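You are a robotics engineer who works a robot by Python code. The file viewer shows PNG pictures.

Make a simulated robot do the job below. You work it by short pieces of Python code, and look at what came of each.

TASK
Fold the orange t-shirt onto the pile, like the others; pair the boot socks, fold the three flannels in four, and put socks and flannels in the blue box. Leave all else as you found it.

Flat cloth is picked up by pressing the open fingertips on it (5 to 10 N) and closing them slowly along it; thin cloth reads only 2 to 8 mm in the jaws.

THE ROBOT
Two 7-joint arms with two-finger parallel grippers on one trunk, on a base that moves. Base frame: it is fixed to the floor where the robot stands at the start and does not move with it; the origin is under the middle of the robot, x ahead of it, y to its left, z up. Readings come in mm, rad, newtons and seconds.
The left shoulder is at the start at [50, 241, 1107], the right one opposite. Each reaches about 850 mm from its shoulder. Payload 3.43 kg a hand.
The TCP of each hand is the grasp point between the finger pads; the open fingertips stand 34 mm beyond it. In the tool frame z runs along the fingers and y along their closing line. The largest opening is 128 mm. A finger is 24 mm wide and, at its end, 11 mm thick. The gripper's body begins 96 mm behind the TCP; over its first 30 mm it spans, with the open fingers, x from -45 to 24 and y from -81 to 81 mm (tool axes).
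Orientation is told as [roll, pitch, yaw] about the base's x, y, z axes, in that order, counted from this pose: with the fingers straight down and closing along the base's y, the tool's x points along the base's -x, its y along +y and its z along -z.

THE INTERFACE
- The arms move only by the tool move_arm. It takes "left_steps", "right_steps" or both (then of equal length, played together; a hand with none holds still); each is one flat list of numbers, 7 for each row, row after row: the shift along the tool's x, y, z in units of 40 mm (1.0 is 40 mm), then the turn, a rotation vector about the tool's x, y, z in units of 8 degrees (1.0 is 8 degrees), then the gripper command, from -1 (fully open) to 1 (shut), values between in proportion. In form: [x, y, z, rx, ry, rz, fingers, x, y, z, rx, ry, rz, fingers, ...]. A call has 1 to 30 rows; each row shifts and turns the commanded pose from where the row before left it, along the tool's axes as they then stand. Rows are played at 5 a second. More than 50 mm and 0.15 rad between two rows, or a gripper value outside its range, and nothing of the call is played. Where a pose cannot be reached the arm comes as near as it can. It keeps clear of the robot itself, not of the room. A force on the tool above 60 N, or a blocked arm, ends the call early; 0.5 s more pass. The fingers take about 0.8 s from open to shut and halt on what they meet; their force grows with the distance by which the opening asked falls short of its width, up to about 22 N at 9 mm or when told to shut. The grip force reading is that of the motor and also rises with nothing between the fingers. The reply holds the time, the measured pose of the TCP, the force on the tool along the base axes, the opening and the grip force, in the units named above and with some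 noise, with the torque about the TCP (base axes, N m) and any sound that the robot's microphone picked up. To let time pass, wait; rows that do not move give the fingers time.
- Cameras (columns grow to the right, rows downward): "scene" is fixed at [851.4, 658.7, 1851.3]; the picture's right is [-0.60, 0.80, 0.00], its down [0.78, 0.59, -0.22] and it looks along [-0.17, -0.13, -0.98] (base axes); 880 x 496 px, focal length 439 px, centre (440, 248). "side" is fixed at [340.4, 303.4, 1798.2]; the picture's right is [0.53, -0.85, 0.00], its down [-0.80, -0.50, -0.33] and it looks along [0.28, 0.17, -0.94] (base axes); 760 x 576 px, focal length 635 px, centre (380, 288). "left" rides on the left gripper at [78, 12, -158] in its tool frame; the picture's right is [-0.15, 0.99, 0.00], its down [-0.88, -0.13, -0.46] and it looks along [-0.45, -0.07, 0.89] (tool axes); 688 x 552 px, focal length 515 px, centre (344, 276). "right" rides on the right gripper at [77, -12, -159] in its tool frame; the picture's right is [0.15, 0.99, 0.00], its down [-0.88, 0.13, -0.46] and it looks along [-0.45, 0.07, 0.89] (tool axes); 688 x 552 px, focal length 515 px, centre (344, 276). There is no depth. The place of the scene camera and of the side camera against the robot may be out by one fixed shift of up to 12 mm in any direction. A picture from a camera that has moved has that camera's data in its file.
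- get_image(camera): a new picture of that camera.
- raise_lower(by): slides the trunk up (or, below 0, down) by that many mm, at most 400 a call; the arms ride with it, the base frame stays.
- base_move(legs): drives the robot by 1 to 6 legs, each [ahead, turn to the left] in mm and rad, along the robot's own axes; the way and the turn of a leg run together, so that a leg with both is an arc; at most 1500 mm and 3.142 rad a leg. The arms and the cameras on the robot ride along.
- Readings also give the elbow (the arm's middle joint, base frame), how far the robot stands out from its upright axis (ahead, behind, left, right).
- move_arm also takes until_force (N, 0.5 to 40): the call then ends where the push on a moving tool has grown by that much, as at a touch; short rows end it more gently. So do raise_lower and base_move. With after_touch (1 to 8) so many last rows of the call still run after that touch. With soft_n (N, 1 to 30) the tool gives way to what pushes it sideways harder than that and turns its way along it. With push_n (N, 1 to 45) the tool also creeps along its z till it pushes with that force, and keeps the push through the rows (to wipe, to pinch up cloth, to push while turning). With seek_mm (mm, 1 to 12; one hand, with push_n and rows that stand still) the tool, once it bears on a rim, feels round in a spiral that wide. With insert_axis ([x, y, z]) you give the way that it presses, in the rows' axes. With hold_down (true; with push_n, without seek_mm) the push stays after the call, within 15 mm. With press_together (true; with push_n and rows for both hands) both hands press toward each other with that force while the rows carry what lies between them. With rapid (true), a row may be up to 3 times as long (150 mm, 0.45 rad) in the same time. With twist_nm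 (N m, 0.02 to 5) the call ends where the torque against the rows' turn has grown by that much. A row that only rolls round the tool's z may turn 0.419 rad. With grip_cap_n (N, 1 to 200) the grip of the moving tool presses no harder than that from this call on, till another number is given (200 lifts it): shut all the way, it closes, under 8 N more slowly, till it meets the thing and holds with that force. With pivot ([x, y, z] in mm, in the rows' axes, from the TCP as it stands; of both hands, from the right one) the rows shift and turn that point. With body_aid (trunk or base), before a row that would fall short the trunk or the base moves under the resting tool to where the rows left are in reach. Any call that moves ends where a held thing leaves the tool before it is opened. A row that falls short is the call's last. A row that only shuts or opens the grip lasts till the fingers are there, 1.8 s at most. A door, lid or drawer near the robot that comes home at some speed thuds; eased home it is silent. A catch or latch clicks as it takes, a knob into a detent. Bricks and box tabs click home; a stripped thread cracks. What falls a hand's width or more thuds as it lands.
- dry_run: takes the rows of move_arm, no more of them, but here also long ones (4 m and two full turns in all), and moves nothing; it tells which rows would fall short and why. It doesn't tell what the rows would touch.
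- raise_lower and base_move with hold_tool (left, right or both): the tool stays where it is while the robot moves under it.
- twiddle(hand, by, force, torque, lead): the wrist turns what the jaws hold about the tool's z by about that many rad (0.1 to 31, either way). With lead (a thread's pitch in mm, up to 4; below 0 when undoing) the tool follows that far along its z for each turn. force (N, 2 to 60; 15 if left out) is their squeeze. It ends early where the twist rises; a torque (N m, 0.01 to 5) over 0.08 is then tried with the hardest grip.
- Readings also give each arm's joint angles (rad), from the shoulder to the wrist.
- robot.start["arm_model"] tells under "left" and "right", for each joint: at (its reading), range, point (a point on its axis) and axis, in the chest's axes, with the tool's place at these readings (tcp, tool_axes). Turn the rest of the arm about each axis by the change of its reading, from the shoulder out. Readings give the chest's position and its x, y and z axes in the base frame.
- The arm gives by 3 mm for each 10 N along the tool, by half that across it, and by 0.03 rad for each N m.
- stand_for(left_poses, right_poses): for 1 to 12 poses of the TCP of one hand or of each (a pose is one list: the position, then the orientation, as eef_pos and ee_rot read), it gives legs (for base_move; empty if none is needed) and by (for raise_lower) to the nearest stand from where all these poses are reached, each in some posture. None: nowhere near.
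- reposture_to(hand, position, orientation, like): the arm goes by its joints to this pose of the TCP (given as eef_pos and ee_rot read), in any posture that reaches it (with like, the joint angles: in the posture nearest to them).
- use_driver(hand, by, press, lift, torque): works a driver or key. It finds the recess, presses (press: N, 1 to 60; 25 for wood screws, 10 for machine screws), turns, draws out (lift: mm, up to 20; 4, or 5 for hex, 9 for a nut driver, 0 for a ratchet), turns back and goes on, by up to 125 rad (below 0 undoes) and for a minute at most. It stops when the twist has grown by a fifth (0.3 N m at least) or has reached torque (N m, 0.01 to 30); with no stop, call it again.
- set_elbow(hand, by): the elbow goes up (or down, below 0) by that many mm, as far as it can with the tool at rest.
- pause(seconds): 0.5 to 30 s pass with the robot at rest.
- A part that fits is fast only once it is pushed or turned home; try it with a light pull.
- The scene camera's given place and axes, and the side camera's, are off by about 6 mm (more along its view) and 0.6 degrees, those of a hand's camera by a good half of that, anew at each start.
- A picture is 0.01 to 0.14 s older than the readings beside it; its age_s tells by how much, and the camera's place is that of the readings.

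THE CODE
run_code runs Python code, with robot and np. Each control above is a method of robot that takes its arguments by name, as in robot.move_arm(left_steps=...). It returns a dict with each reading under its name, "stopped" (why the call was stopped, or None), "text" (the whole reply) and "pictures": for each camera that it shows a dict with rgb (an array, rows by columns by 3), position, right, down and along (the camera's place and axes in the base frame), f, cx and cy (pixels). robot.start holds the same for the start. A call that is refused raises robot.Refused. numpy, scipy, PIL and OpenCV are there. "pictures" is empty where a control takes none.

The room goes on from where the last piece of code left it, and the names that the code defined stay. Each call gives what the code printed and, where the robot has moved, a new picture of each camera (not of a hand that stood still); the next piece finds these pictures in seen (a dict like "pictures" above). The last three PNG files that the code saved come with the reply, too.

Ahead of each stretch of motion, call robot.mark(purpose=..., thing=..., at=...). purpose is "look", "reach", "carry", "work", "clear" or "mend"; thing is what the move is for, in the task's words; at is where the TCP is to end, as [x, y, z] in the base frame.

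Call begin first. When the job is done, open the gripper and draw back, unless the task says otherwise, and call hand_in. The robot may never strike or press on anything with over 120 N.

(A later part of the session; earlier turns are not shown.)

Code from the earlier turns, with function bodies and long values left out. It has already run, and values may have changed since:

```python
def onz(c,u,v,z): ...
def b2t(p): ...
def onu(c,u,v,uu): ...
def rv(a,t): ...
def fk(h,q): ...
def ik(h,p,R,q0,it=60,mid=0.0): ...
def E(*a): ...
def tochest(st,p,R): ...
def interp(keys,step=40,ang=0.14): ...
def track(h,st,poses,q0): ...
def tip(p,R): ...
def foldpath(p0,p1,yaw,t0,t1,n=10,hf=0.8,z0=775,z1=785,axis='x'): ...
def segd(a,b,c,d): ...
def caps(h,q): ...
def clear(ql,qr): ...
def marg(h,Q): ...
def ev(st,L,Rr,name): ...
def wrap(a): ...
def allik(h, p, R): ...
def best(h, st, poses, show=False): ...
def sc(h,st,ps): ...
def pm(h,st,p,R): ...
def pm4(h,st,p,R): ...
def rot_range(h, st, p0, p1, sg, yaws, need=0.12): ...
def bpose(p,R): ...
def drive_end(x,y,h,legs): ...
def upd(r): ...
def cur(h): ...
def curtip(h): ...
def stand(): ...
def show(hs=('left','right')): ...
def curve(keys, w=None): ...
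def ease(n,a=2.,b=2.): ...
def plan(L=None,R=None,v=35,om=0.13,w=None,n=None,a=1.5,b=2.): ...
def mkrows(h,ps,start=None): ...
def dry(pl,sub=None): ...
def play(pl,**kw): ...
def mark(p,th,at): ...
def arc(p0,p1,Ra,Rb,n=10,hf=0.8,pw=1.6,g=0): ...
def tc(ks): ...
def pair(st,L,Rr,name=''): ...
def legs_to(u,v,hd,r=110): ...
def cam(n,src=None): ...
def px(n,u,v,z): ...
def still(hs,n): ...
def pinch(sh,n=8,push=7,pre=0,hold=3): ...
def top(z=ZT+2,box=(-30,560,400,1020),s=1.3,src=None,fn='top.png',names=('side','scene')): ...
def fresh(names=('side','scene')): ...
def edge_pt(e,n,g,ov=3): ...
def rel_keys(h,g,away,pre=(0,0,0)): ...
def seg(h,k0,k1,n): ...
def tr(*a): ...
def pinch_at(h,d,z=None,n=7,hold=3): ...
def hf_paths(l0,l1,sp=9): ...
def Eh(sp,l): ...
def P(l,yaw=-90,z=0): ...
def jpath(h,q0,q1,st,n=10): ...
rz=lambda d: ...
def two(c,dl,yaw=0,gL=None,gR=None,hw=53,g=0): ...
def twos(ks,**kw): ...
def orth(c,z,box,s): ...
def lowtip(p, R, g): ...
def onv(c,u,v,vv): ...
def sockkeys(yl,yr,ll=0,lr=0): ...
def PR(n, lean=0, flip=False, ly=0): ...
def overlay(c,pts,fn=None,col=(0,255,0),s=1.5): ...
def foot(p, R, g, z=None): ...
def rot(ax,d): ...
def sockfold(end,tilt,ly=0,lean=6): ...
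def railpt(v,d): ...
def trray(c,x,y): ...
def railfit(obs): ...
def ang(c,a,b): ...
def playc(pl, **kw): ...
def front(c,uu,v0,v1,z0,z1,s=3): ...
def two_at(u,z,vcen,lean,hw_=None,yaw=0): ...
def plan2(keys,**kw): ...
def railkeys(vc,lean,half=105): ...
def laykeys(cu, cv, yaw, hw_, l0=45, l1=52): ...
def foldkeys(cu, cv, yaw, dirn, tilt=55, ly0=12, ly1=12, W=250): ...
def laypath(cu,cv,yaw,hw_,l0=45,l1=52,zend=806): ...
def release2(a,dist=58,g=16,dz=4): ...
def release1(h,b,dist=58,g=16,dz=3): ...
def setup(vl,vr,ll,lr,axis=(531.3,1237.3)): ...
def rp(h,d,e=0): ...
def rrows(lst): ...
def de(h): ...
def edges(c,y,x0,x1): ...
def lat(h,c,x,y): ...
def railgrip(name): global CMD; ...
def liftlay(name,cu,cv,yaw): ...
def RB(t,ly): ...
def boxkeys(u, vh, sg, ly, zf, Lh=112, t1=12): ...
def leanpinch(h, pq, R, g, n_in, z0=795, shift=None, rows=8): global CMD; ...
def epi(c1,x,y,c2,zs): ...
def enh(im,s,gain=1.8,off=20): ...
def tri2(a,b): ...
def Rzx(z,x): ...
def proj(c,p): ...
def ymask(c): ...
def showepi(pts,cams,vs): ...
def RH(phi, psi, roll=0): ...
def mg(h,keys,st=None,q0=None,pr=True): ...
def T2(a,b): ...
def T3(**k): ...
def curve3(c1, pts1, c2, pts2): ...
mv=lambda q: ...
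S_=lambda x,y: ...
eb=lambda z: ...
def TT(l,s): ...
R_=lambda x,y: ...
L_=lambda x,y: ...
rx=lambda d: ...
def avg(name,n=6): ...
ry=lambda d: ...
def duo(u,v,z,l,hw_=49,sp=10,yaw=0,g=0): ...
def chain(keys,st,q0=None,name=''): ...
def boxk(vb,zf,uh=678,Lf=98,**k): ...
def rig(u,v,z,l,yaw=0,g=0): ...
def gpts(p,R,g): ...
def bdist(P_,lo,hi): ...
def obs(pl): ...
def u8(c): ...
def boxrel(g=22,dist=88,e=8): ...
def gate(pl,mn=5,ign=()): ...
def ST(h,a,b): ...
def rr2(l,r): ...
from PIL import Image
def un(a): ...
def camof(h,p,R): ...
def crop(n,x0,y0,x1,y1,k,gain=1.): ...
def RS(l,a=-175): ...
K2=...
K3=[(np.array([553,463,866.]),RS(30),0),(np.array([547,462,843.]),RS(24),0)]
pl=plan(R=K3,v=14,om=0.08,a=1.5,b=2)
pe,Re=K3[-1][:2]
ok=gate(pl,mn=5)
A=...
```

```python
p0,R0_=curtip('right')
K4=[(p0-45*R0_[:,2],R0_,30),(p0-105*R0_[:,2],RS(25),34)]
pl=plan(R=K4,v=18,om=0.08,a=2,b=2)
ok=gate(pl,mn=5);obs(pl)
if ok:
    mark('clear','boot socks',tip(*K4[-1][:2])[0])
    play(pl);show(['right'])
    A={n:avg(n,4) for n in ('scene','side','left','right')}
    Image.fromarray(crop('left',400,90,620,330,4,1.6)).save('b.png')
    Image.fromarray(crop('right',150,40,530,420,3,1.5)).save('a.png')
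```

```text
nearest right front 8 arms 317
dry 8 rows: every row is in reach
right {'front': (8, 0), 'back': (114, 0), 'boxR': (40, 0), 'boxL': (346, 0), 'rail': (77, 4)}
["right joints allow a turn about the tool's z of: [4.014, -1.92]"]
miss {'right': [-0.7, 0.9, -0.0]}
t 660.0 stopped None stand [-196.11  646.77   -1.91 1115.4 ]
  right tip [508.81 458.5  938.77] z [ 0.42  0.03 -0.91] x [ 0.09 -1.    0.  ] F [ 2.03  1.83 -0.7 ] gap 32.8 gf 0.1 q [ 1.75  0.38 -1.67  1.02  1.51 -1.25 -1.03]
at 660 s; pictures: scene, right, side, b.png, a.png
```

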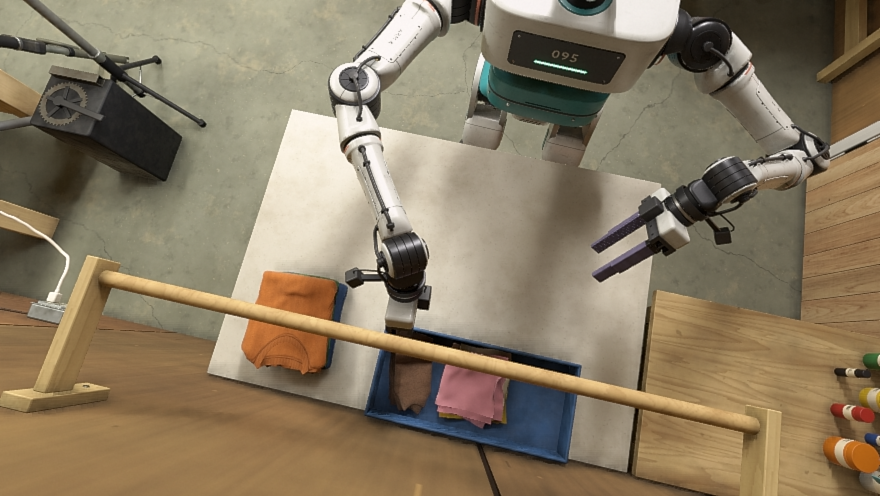

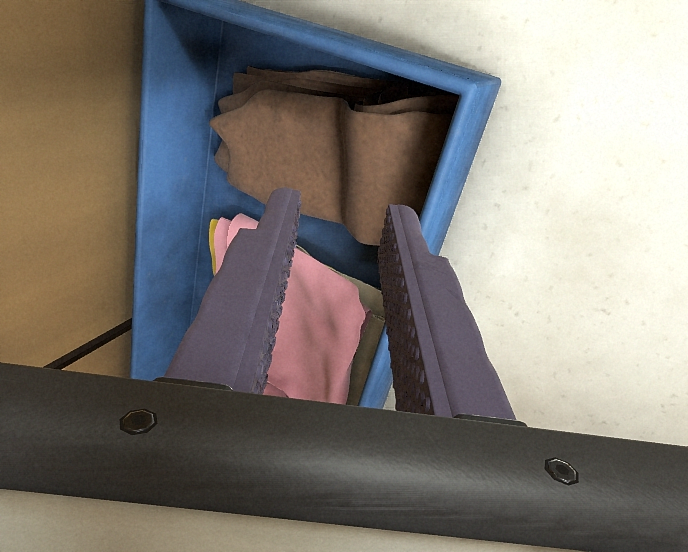

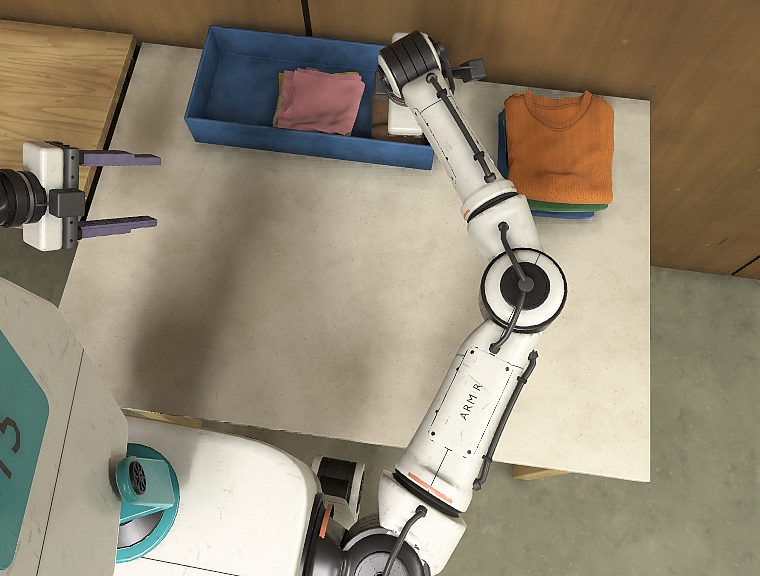

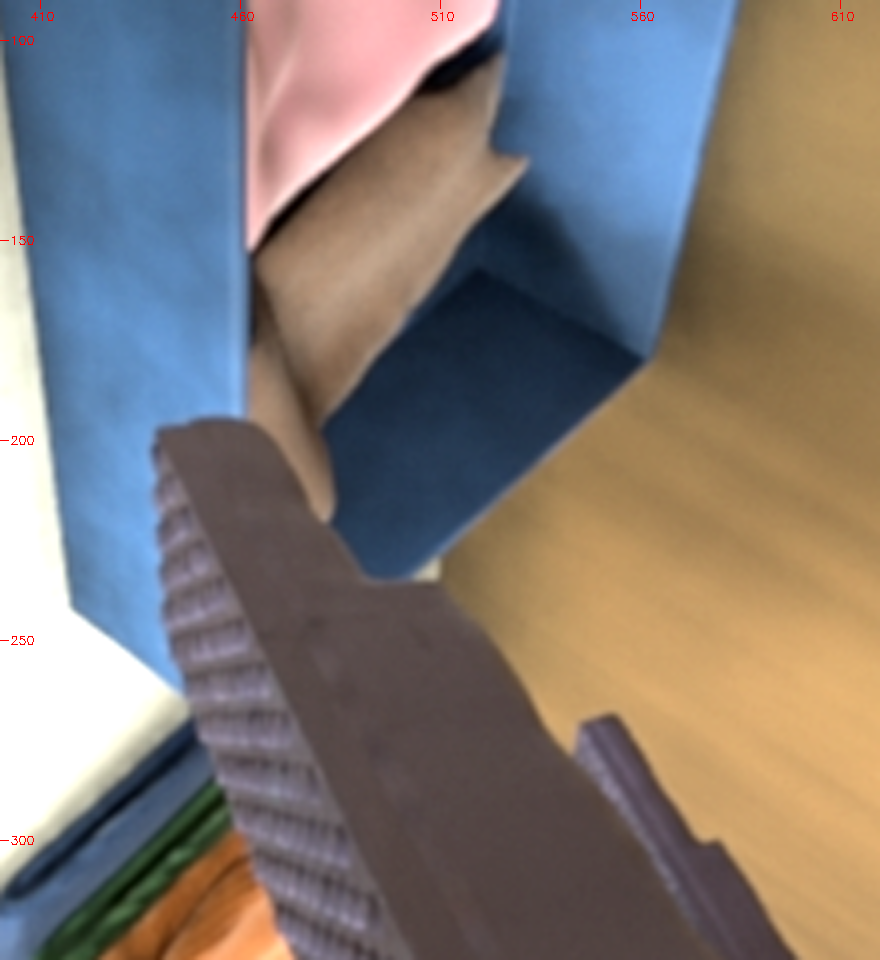

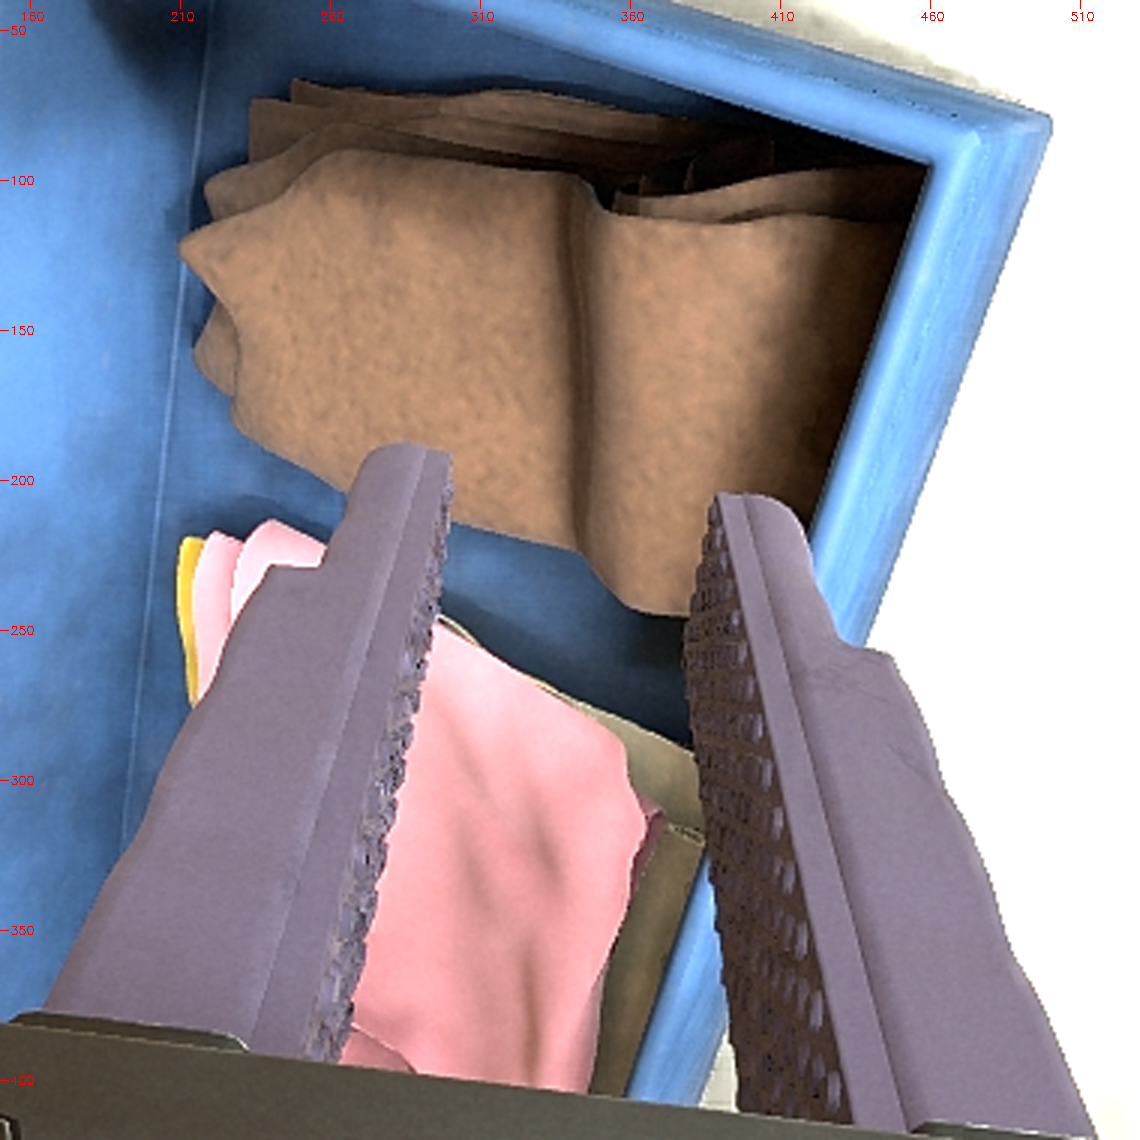

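```python
K5=[(np.array([420,435,975.]),RS(28,-172),60),(np.array([285,385,985.]),RS(30,-165),80)]
pl=plan(R=K5,v=36,om=0.12)
ok=gate(pl,mn=20);obs(pl);mg('right',[curtip('right')]+[k[:2] for k in K5])
if ok:
    mark('clear','boot socks',tip(*K5[-1][:2])[0])
    play(pl);show()
    A={n:avg(n,6) for n in ('scene','side','left','right')}
    top(z=800,box=(400,730,50,870),s=1.15,src=A)
    Image.fromarray(crop('side',170,10,660,240,3,1.2)).save('b.png')
    Image.fromarray(crop('scene',225,255,600,475,4,1.2)).save('a.png')
```

```text
nearest right front 76 arms 317
dry 9 rows: every row is in reach
right {'front': (76, 0), 'back': (190, 0), 'boxR': (84, 0), 'boxL': (372, 0), 'rail': (81, 0)}
right margin 0.38 joint (np.int64(7), np.int64(3)) of 8 err [0.01 0.  ] qend [ 1.82  1.17 -1.48  2.13  1.49 -1.38 -0.88]
["right joints allow a turn about the tool's z of: [3.84, -2.094]"]
miss {'right': [0.3, -0.2, 0.4]}
t 662.4 stopped None stand [-196.11  646.77   -1.91 1115.2 ]
  left tip [290.5  800.8  976.16] z [ 0.5  -0.5  -0.71] x [ 0.34  0.86 -0.37] F [ 4.52 -0.93  1.3 ] gap 78.7 gf 0.1 q [ 0.84  1.07 -0.5   2.25  1.37 -1.32 -0.8 ]
  right tip [285.31 384.77 985.38] z [ 0.48  0.13 -0.87] x [ 0.26 -0.97  0.  ] F [ 4.25  2.15 -0.4 ] gap 78.5 gf 0.2 q [ 1.94  1.18 -1.62  2.15  1.51 -1.33 -0.87]
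at 662 s; pictures: scene, right, side, top.png, b.png, a.png
```

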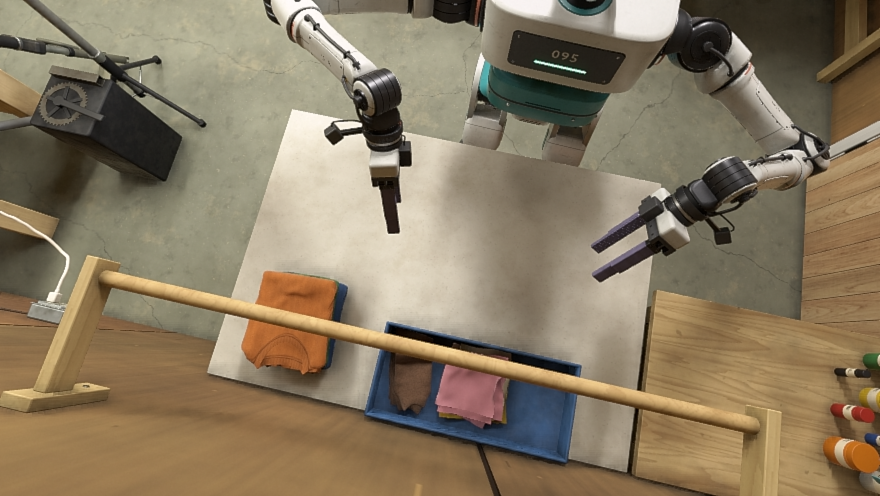

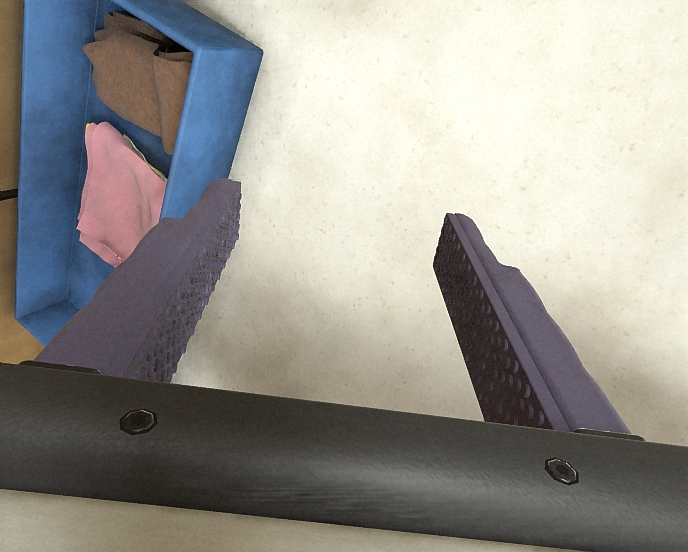

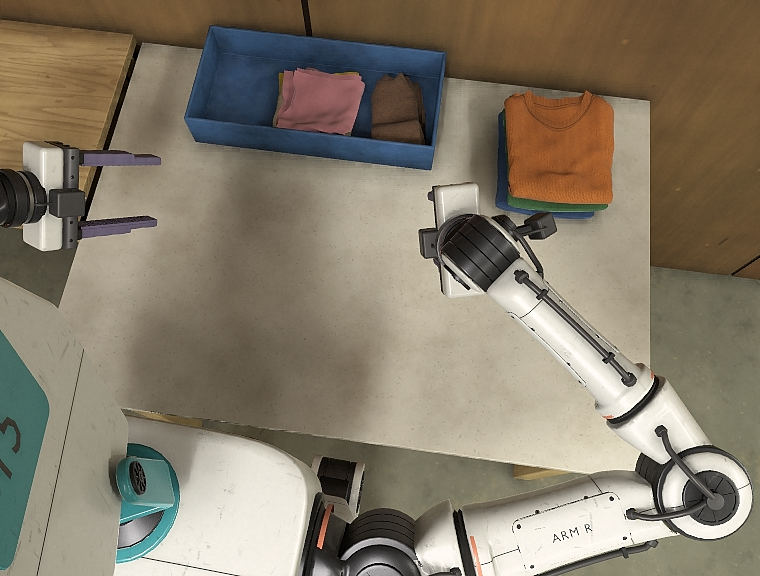

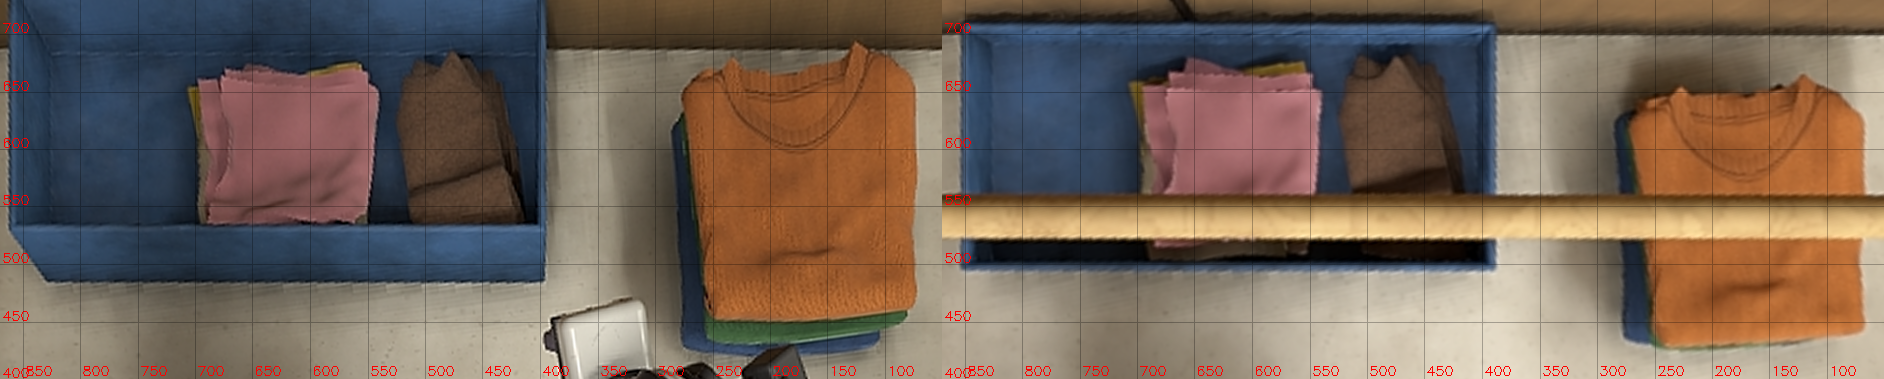

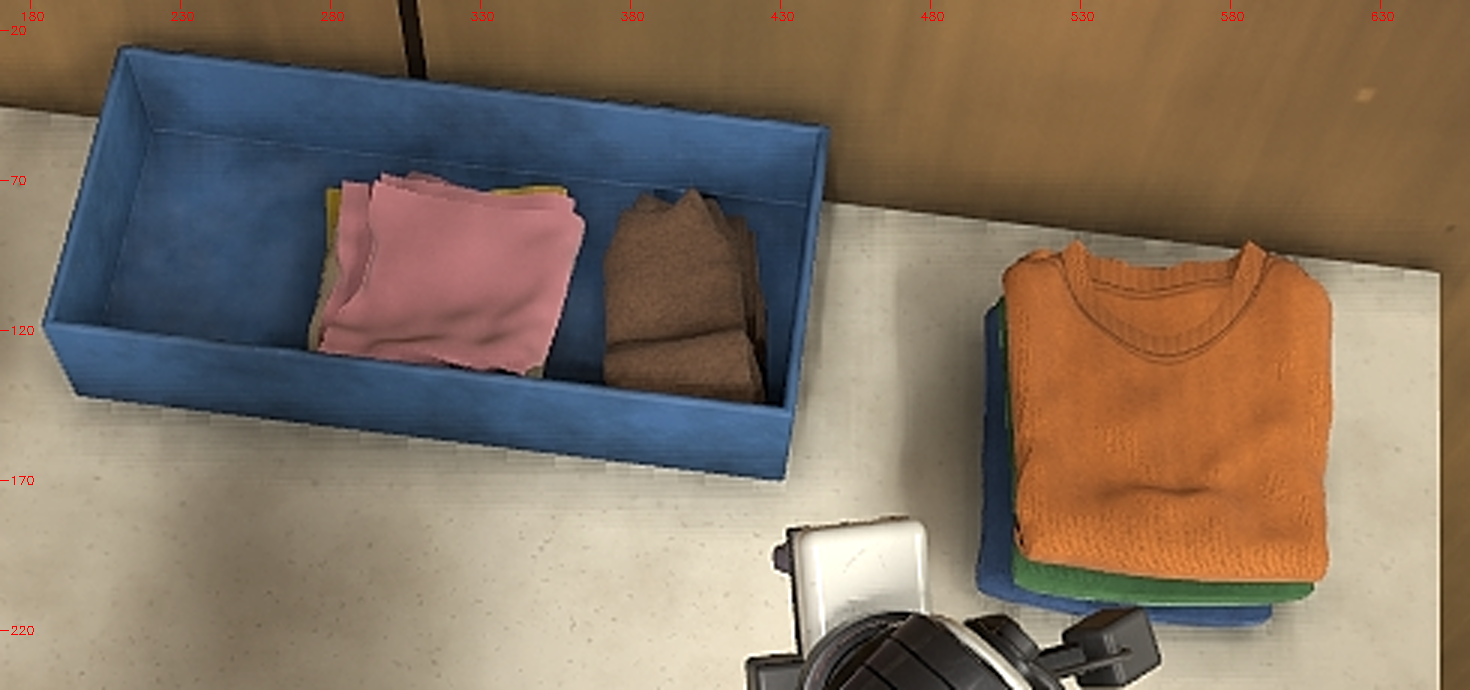

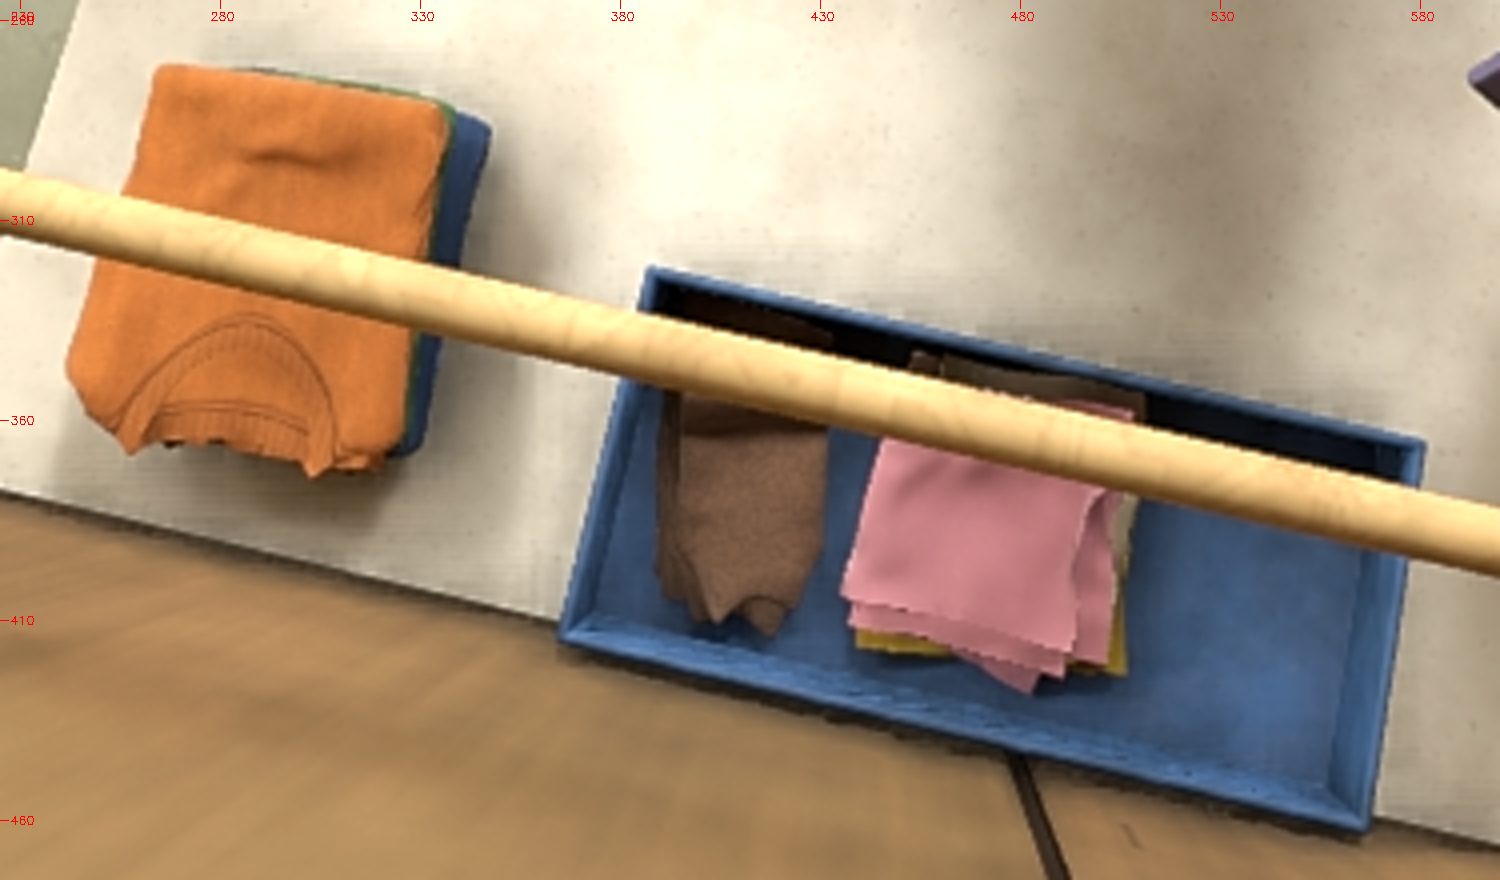

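```python
S=robot.start['pictures']
Image.fromarray(np.vstack([S['scene']['rgb'],A['scene']['rgb']])).save('a.png')
Image.fromarray(np.hstack([S['side']['rgb'],A['side']['rgb']])).save('b.png')
Image.fromarray(crop('right',40,0,270,280,4,1.4)).save('c.png')
```

```text
at 662 s; pictures: a.png, b.png, c.png
```

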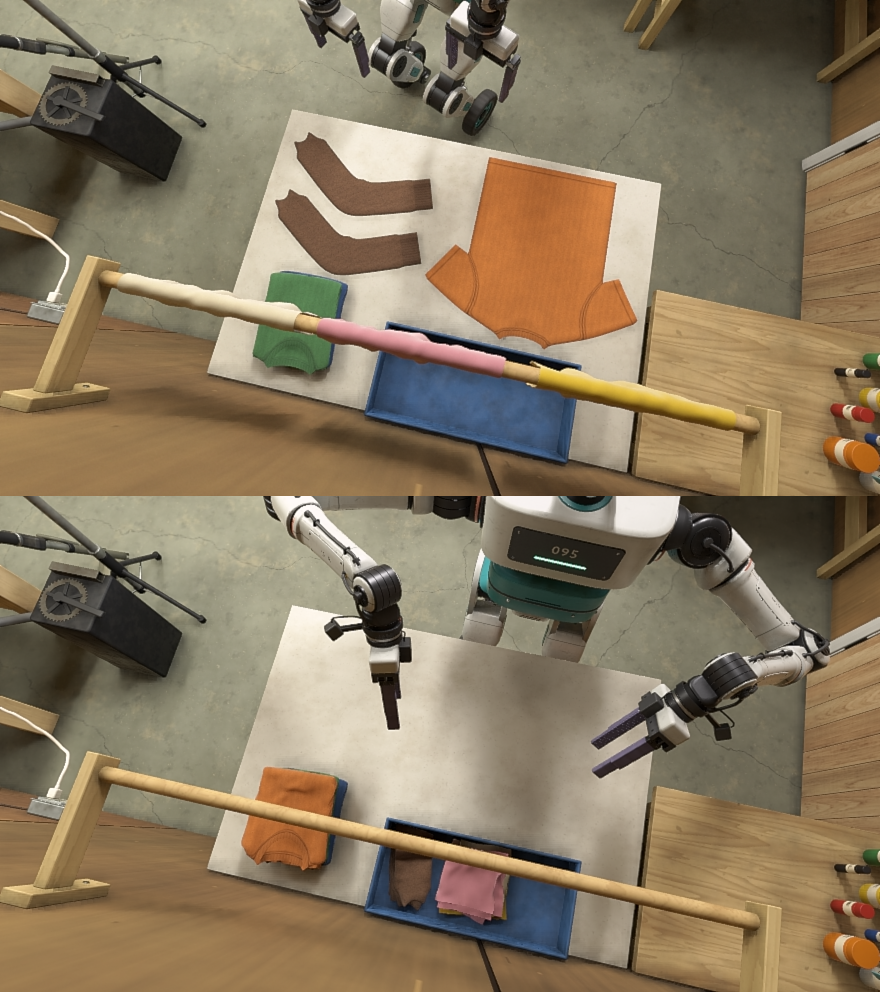

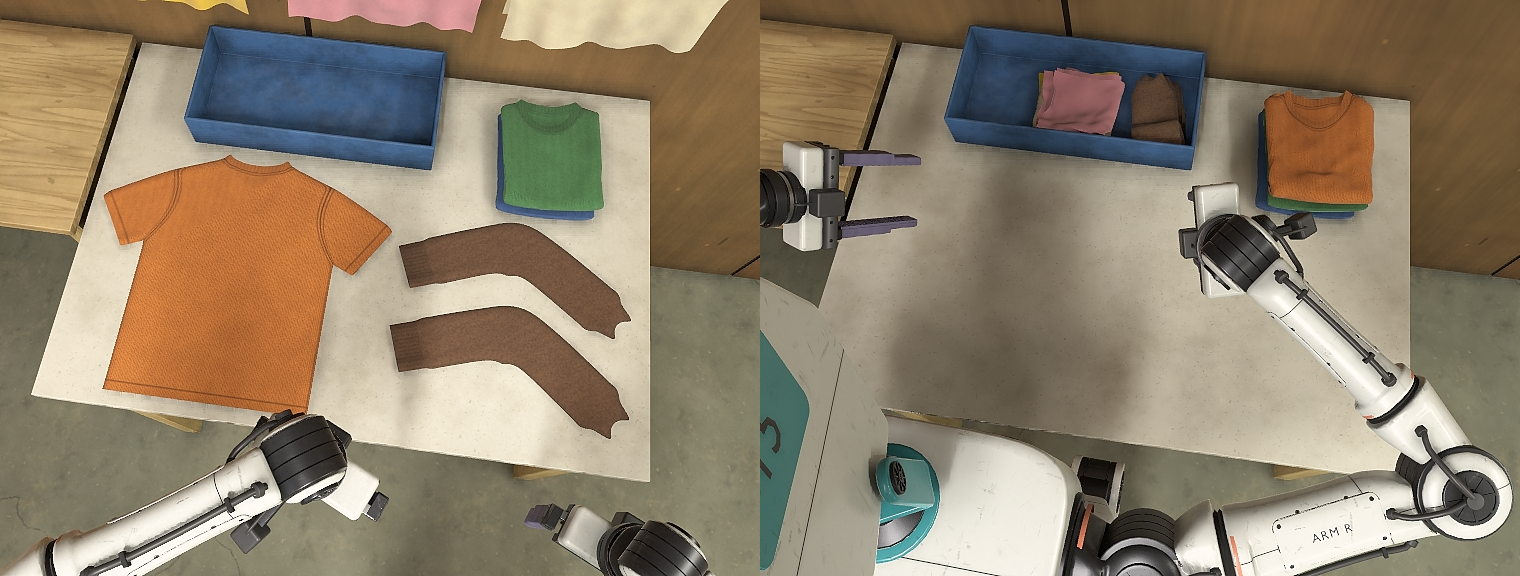

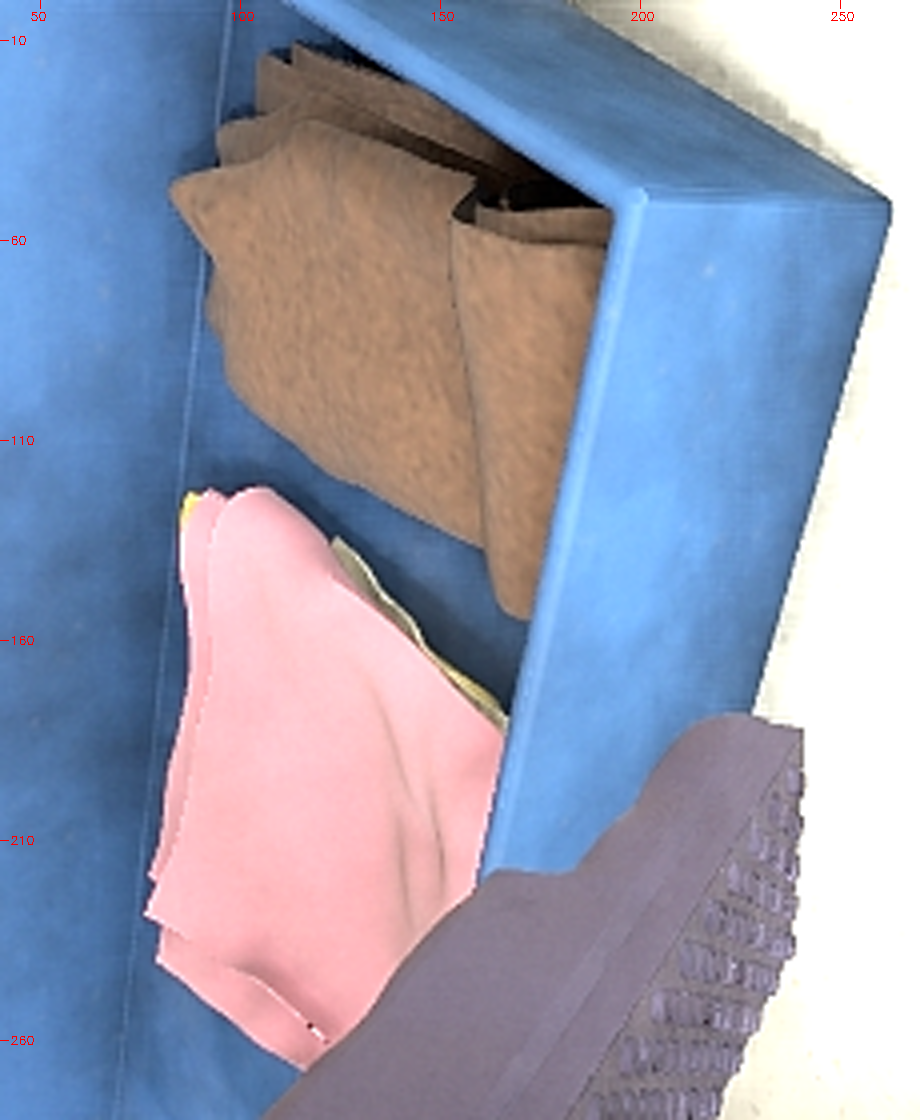

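Request:
hand_in()

```text
Handed in.
```

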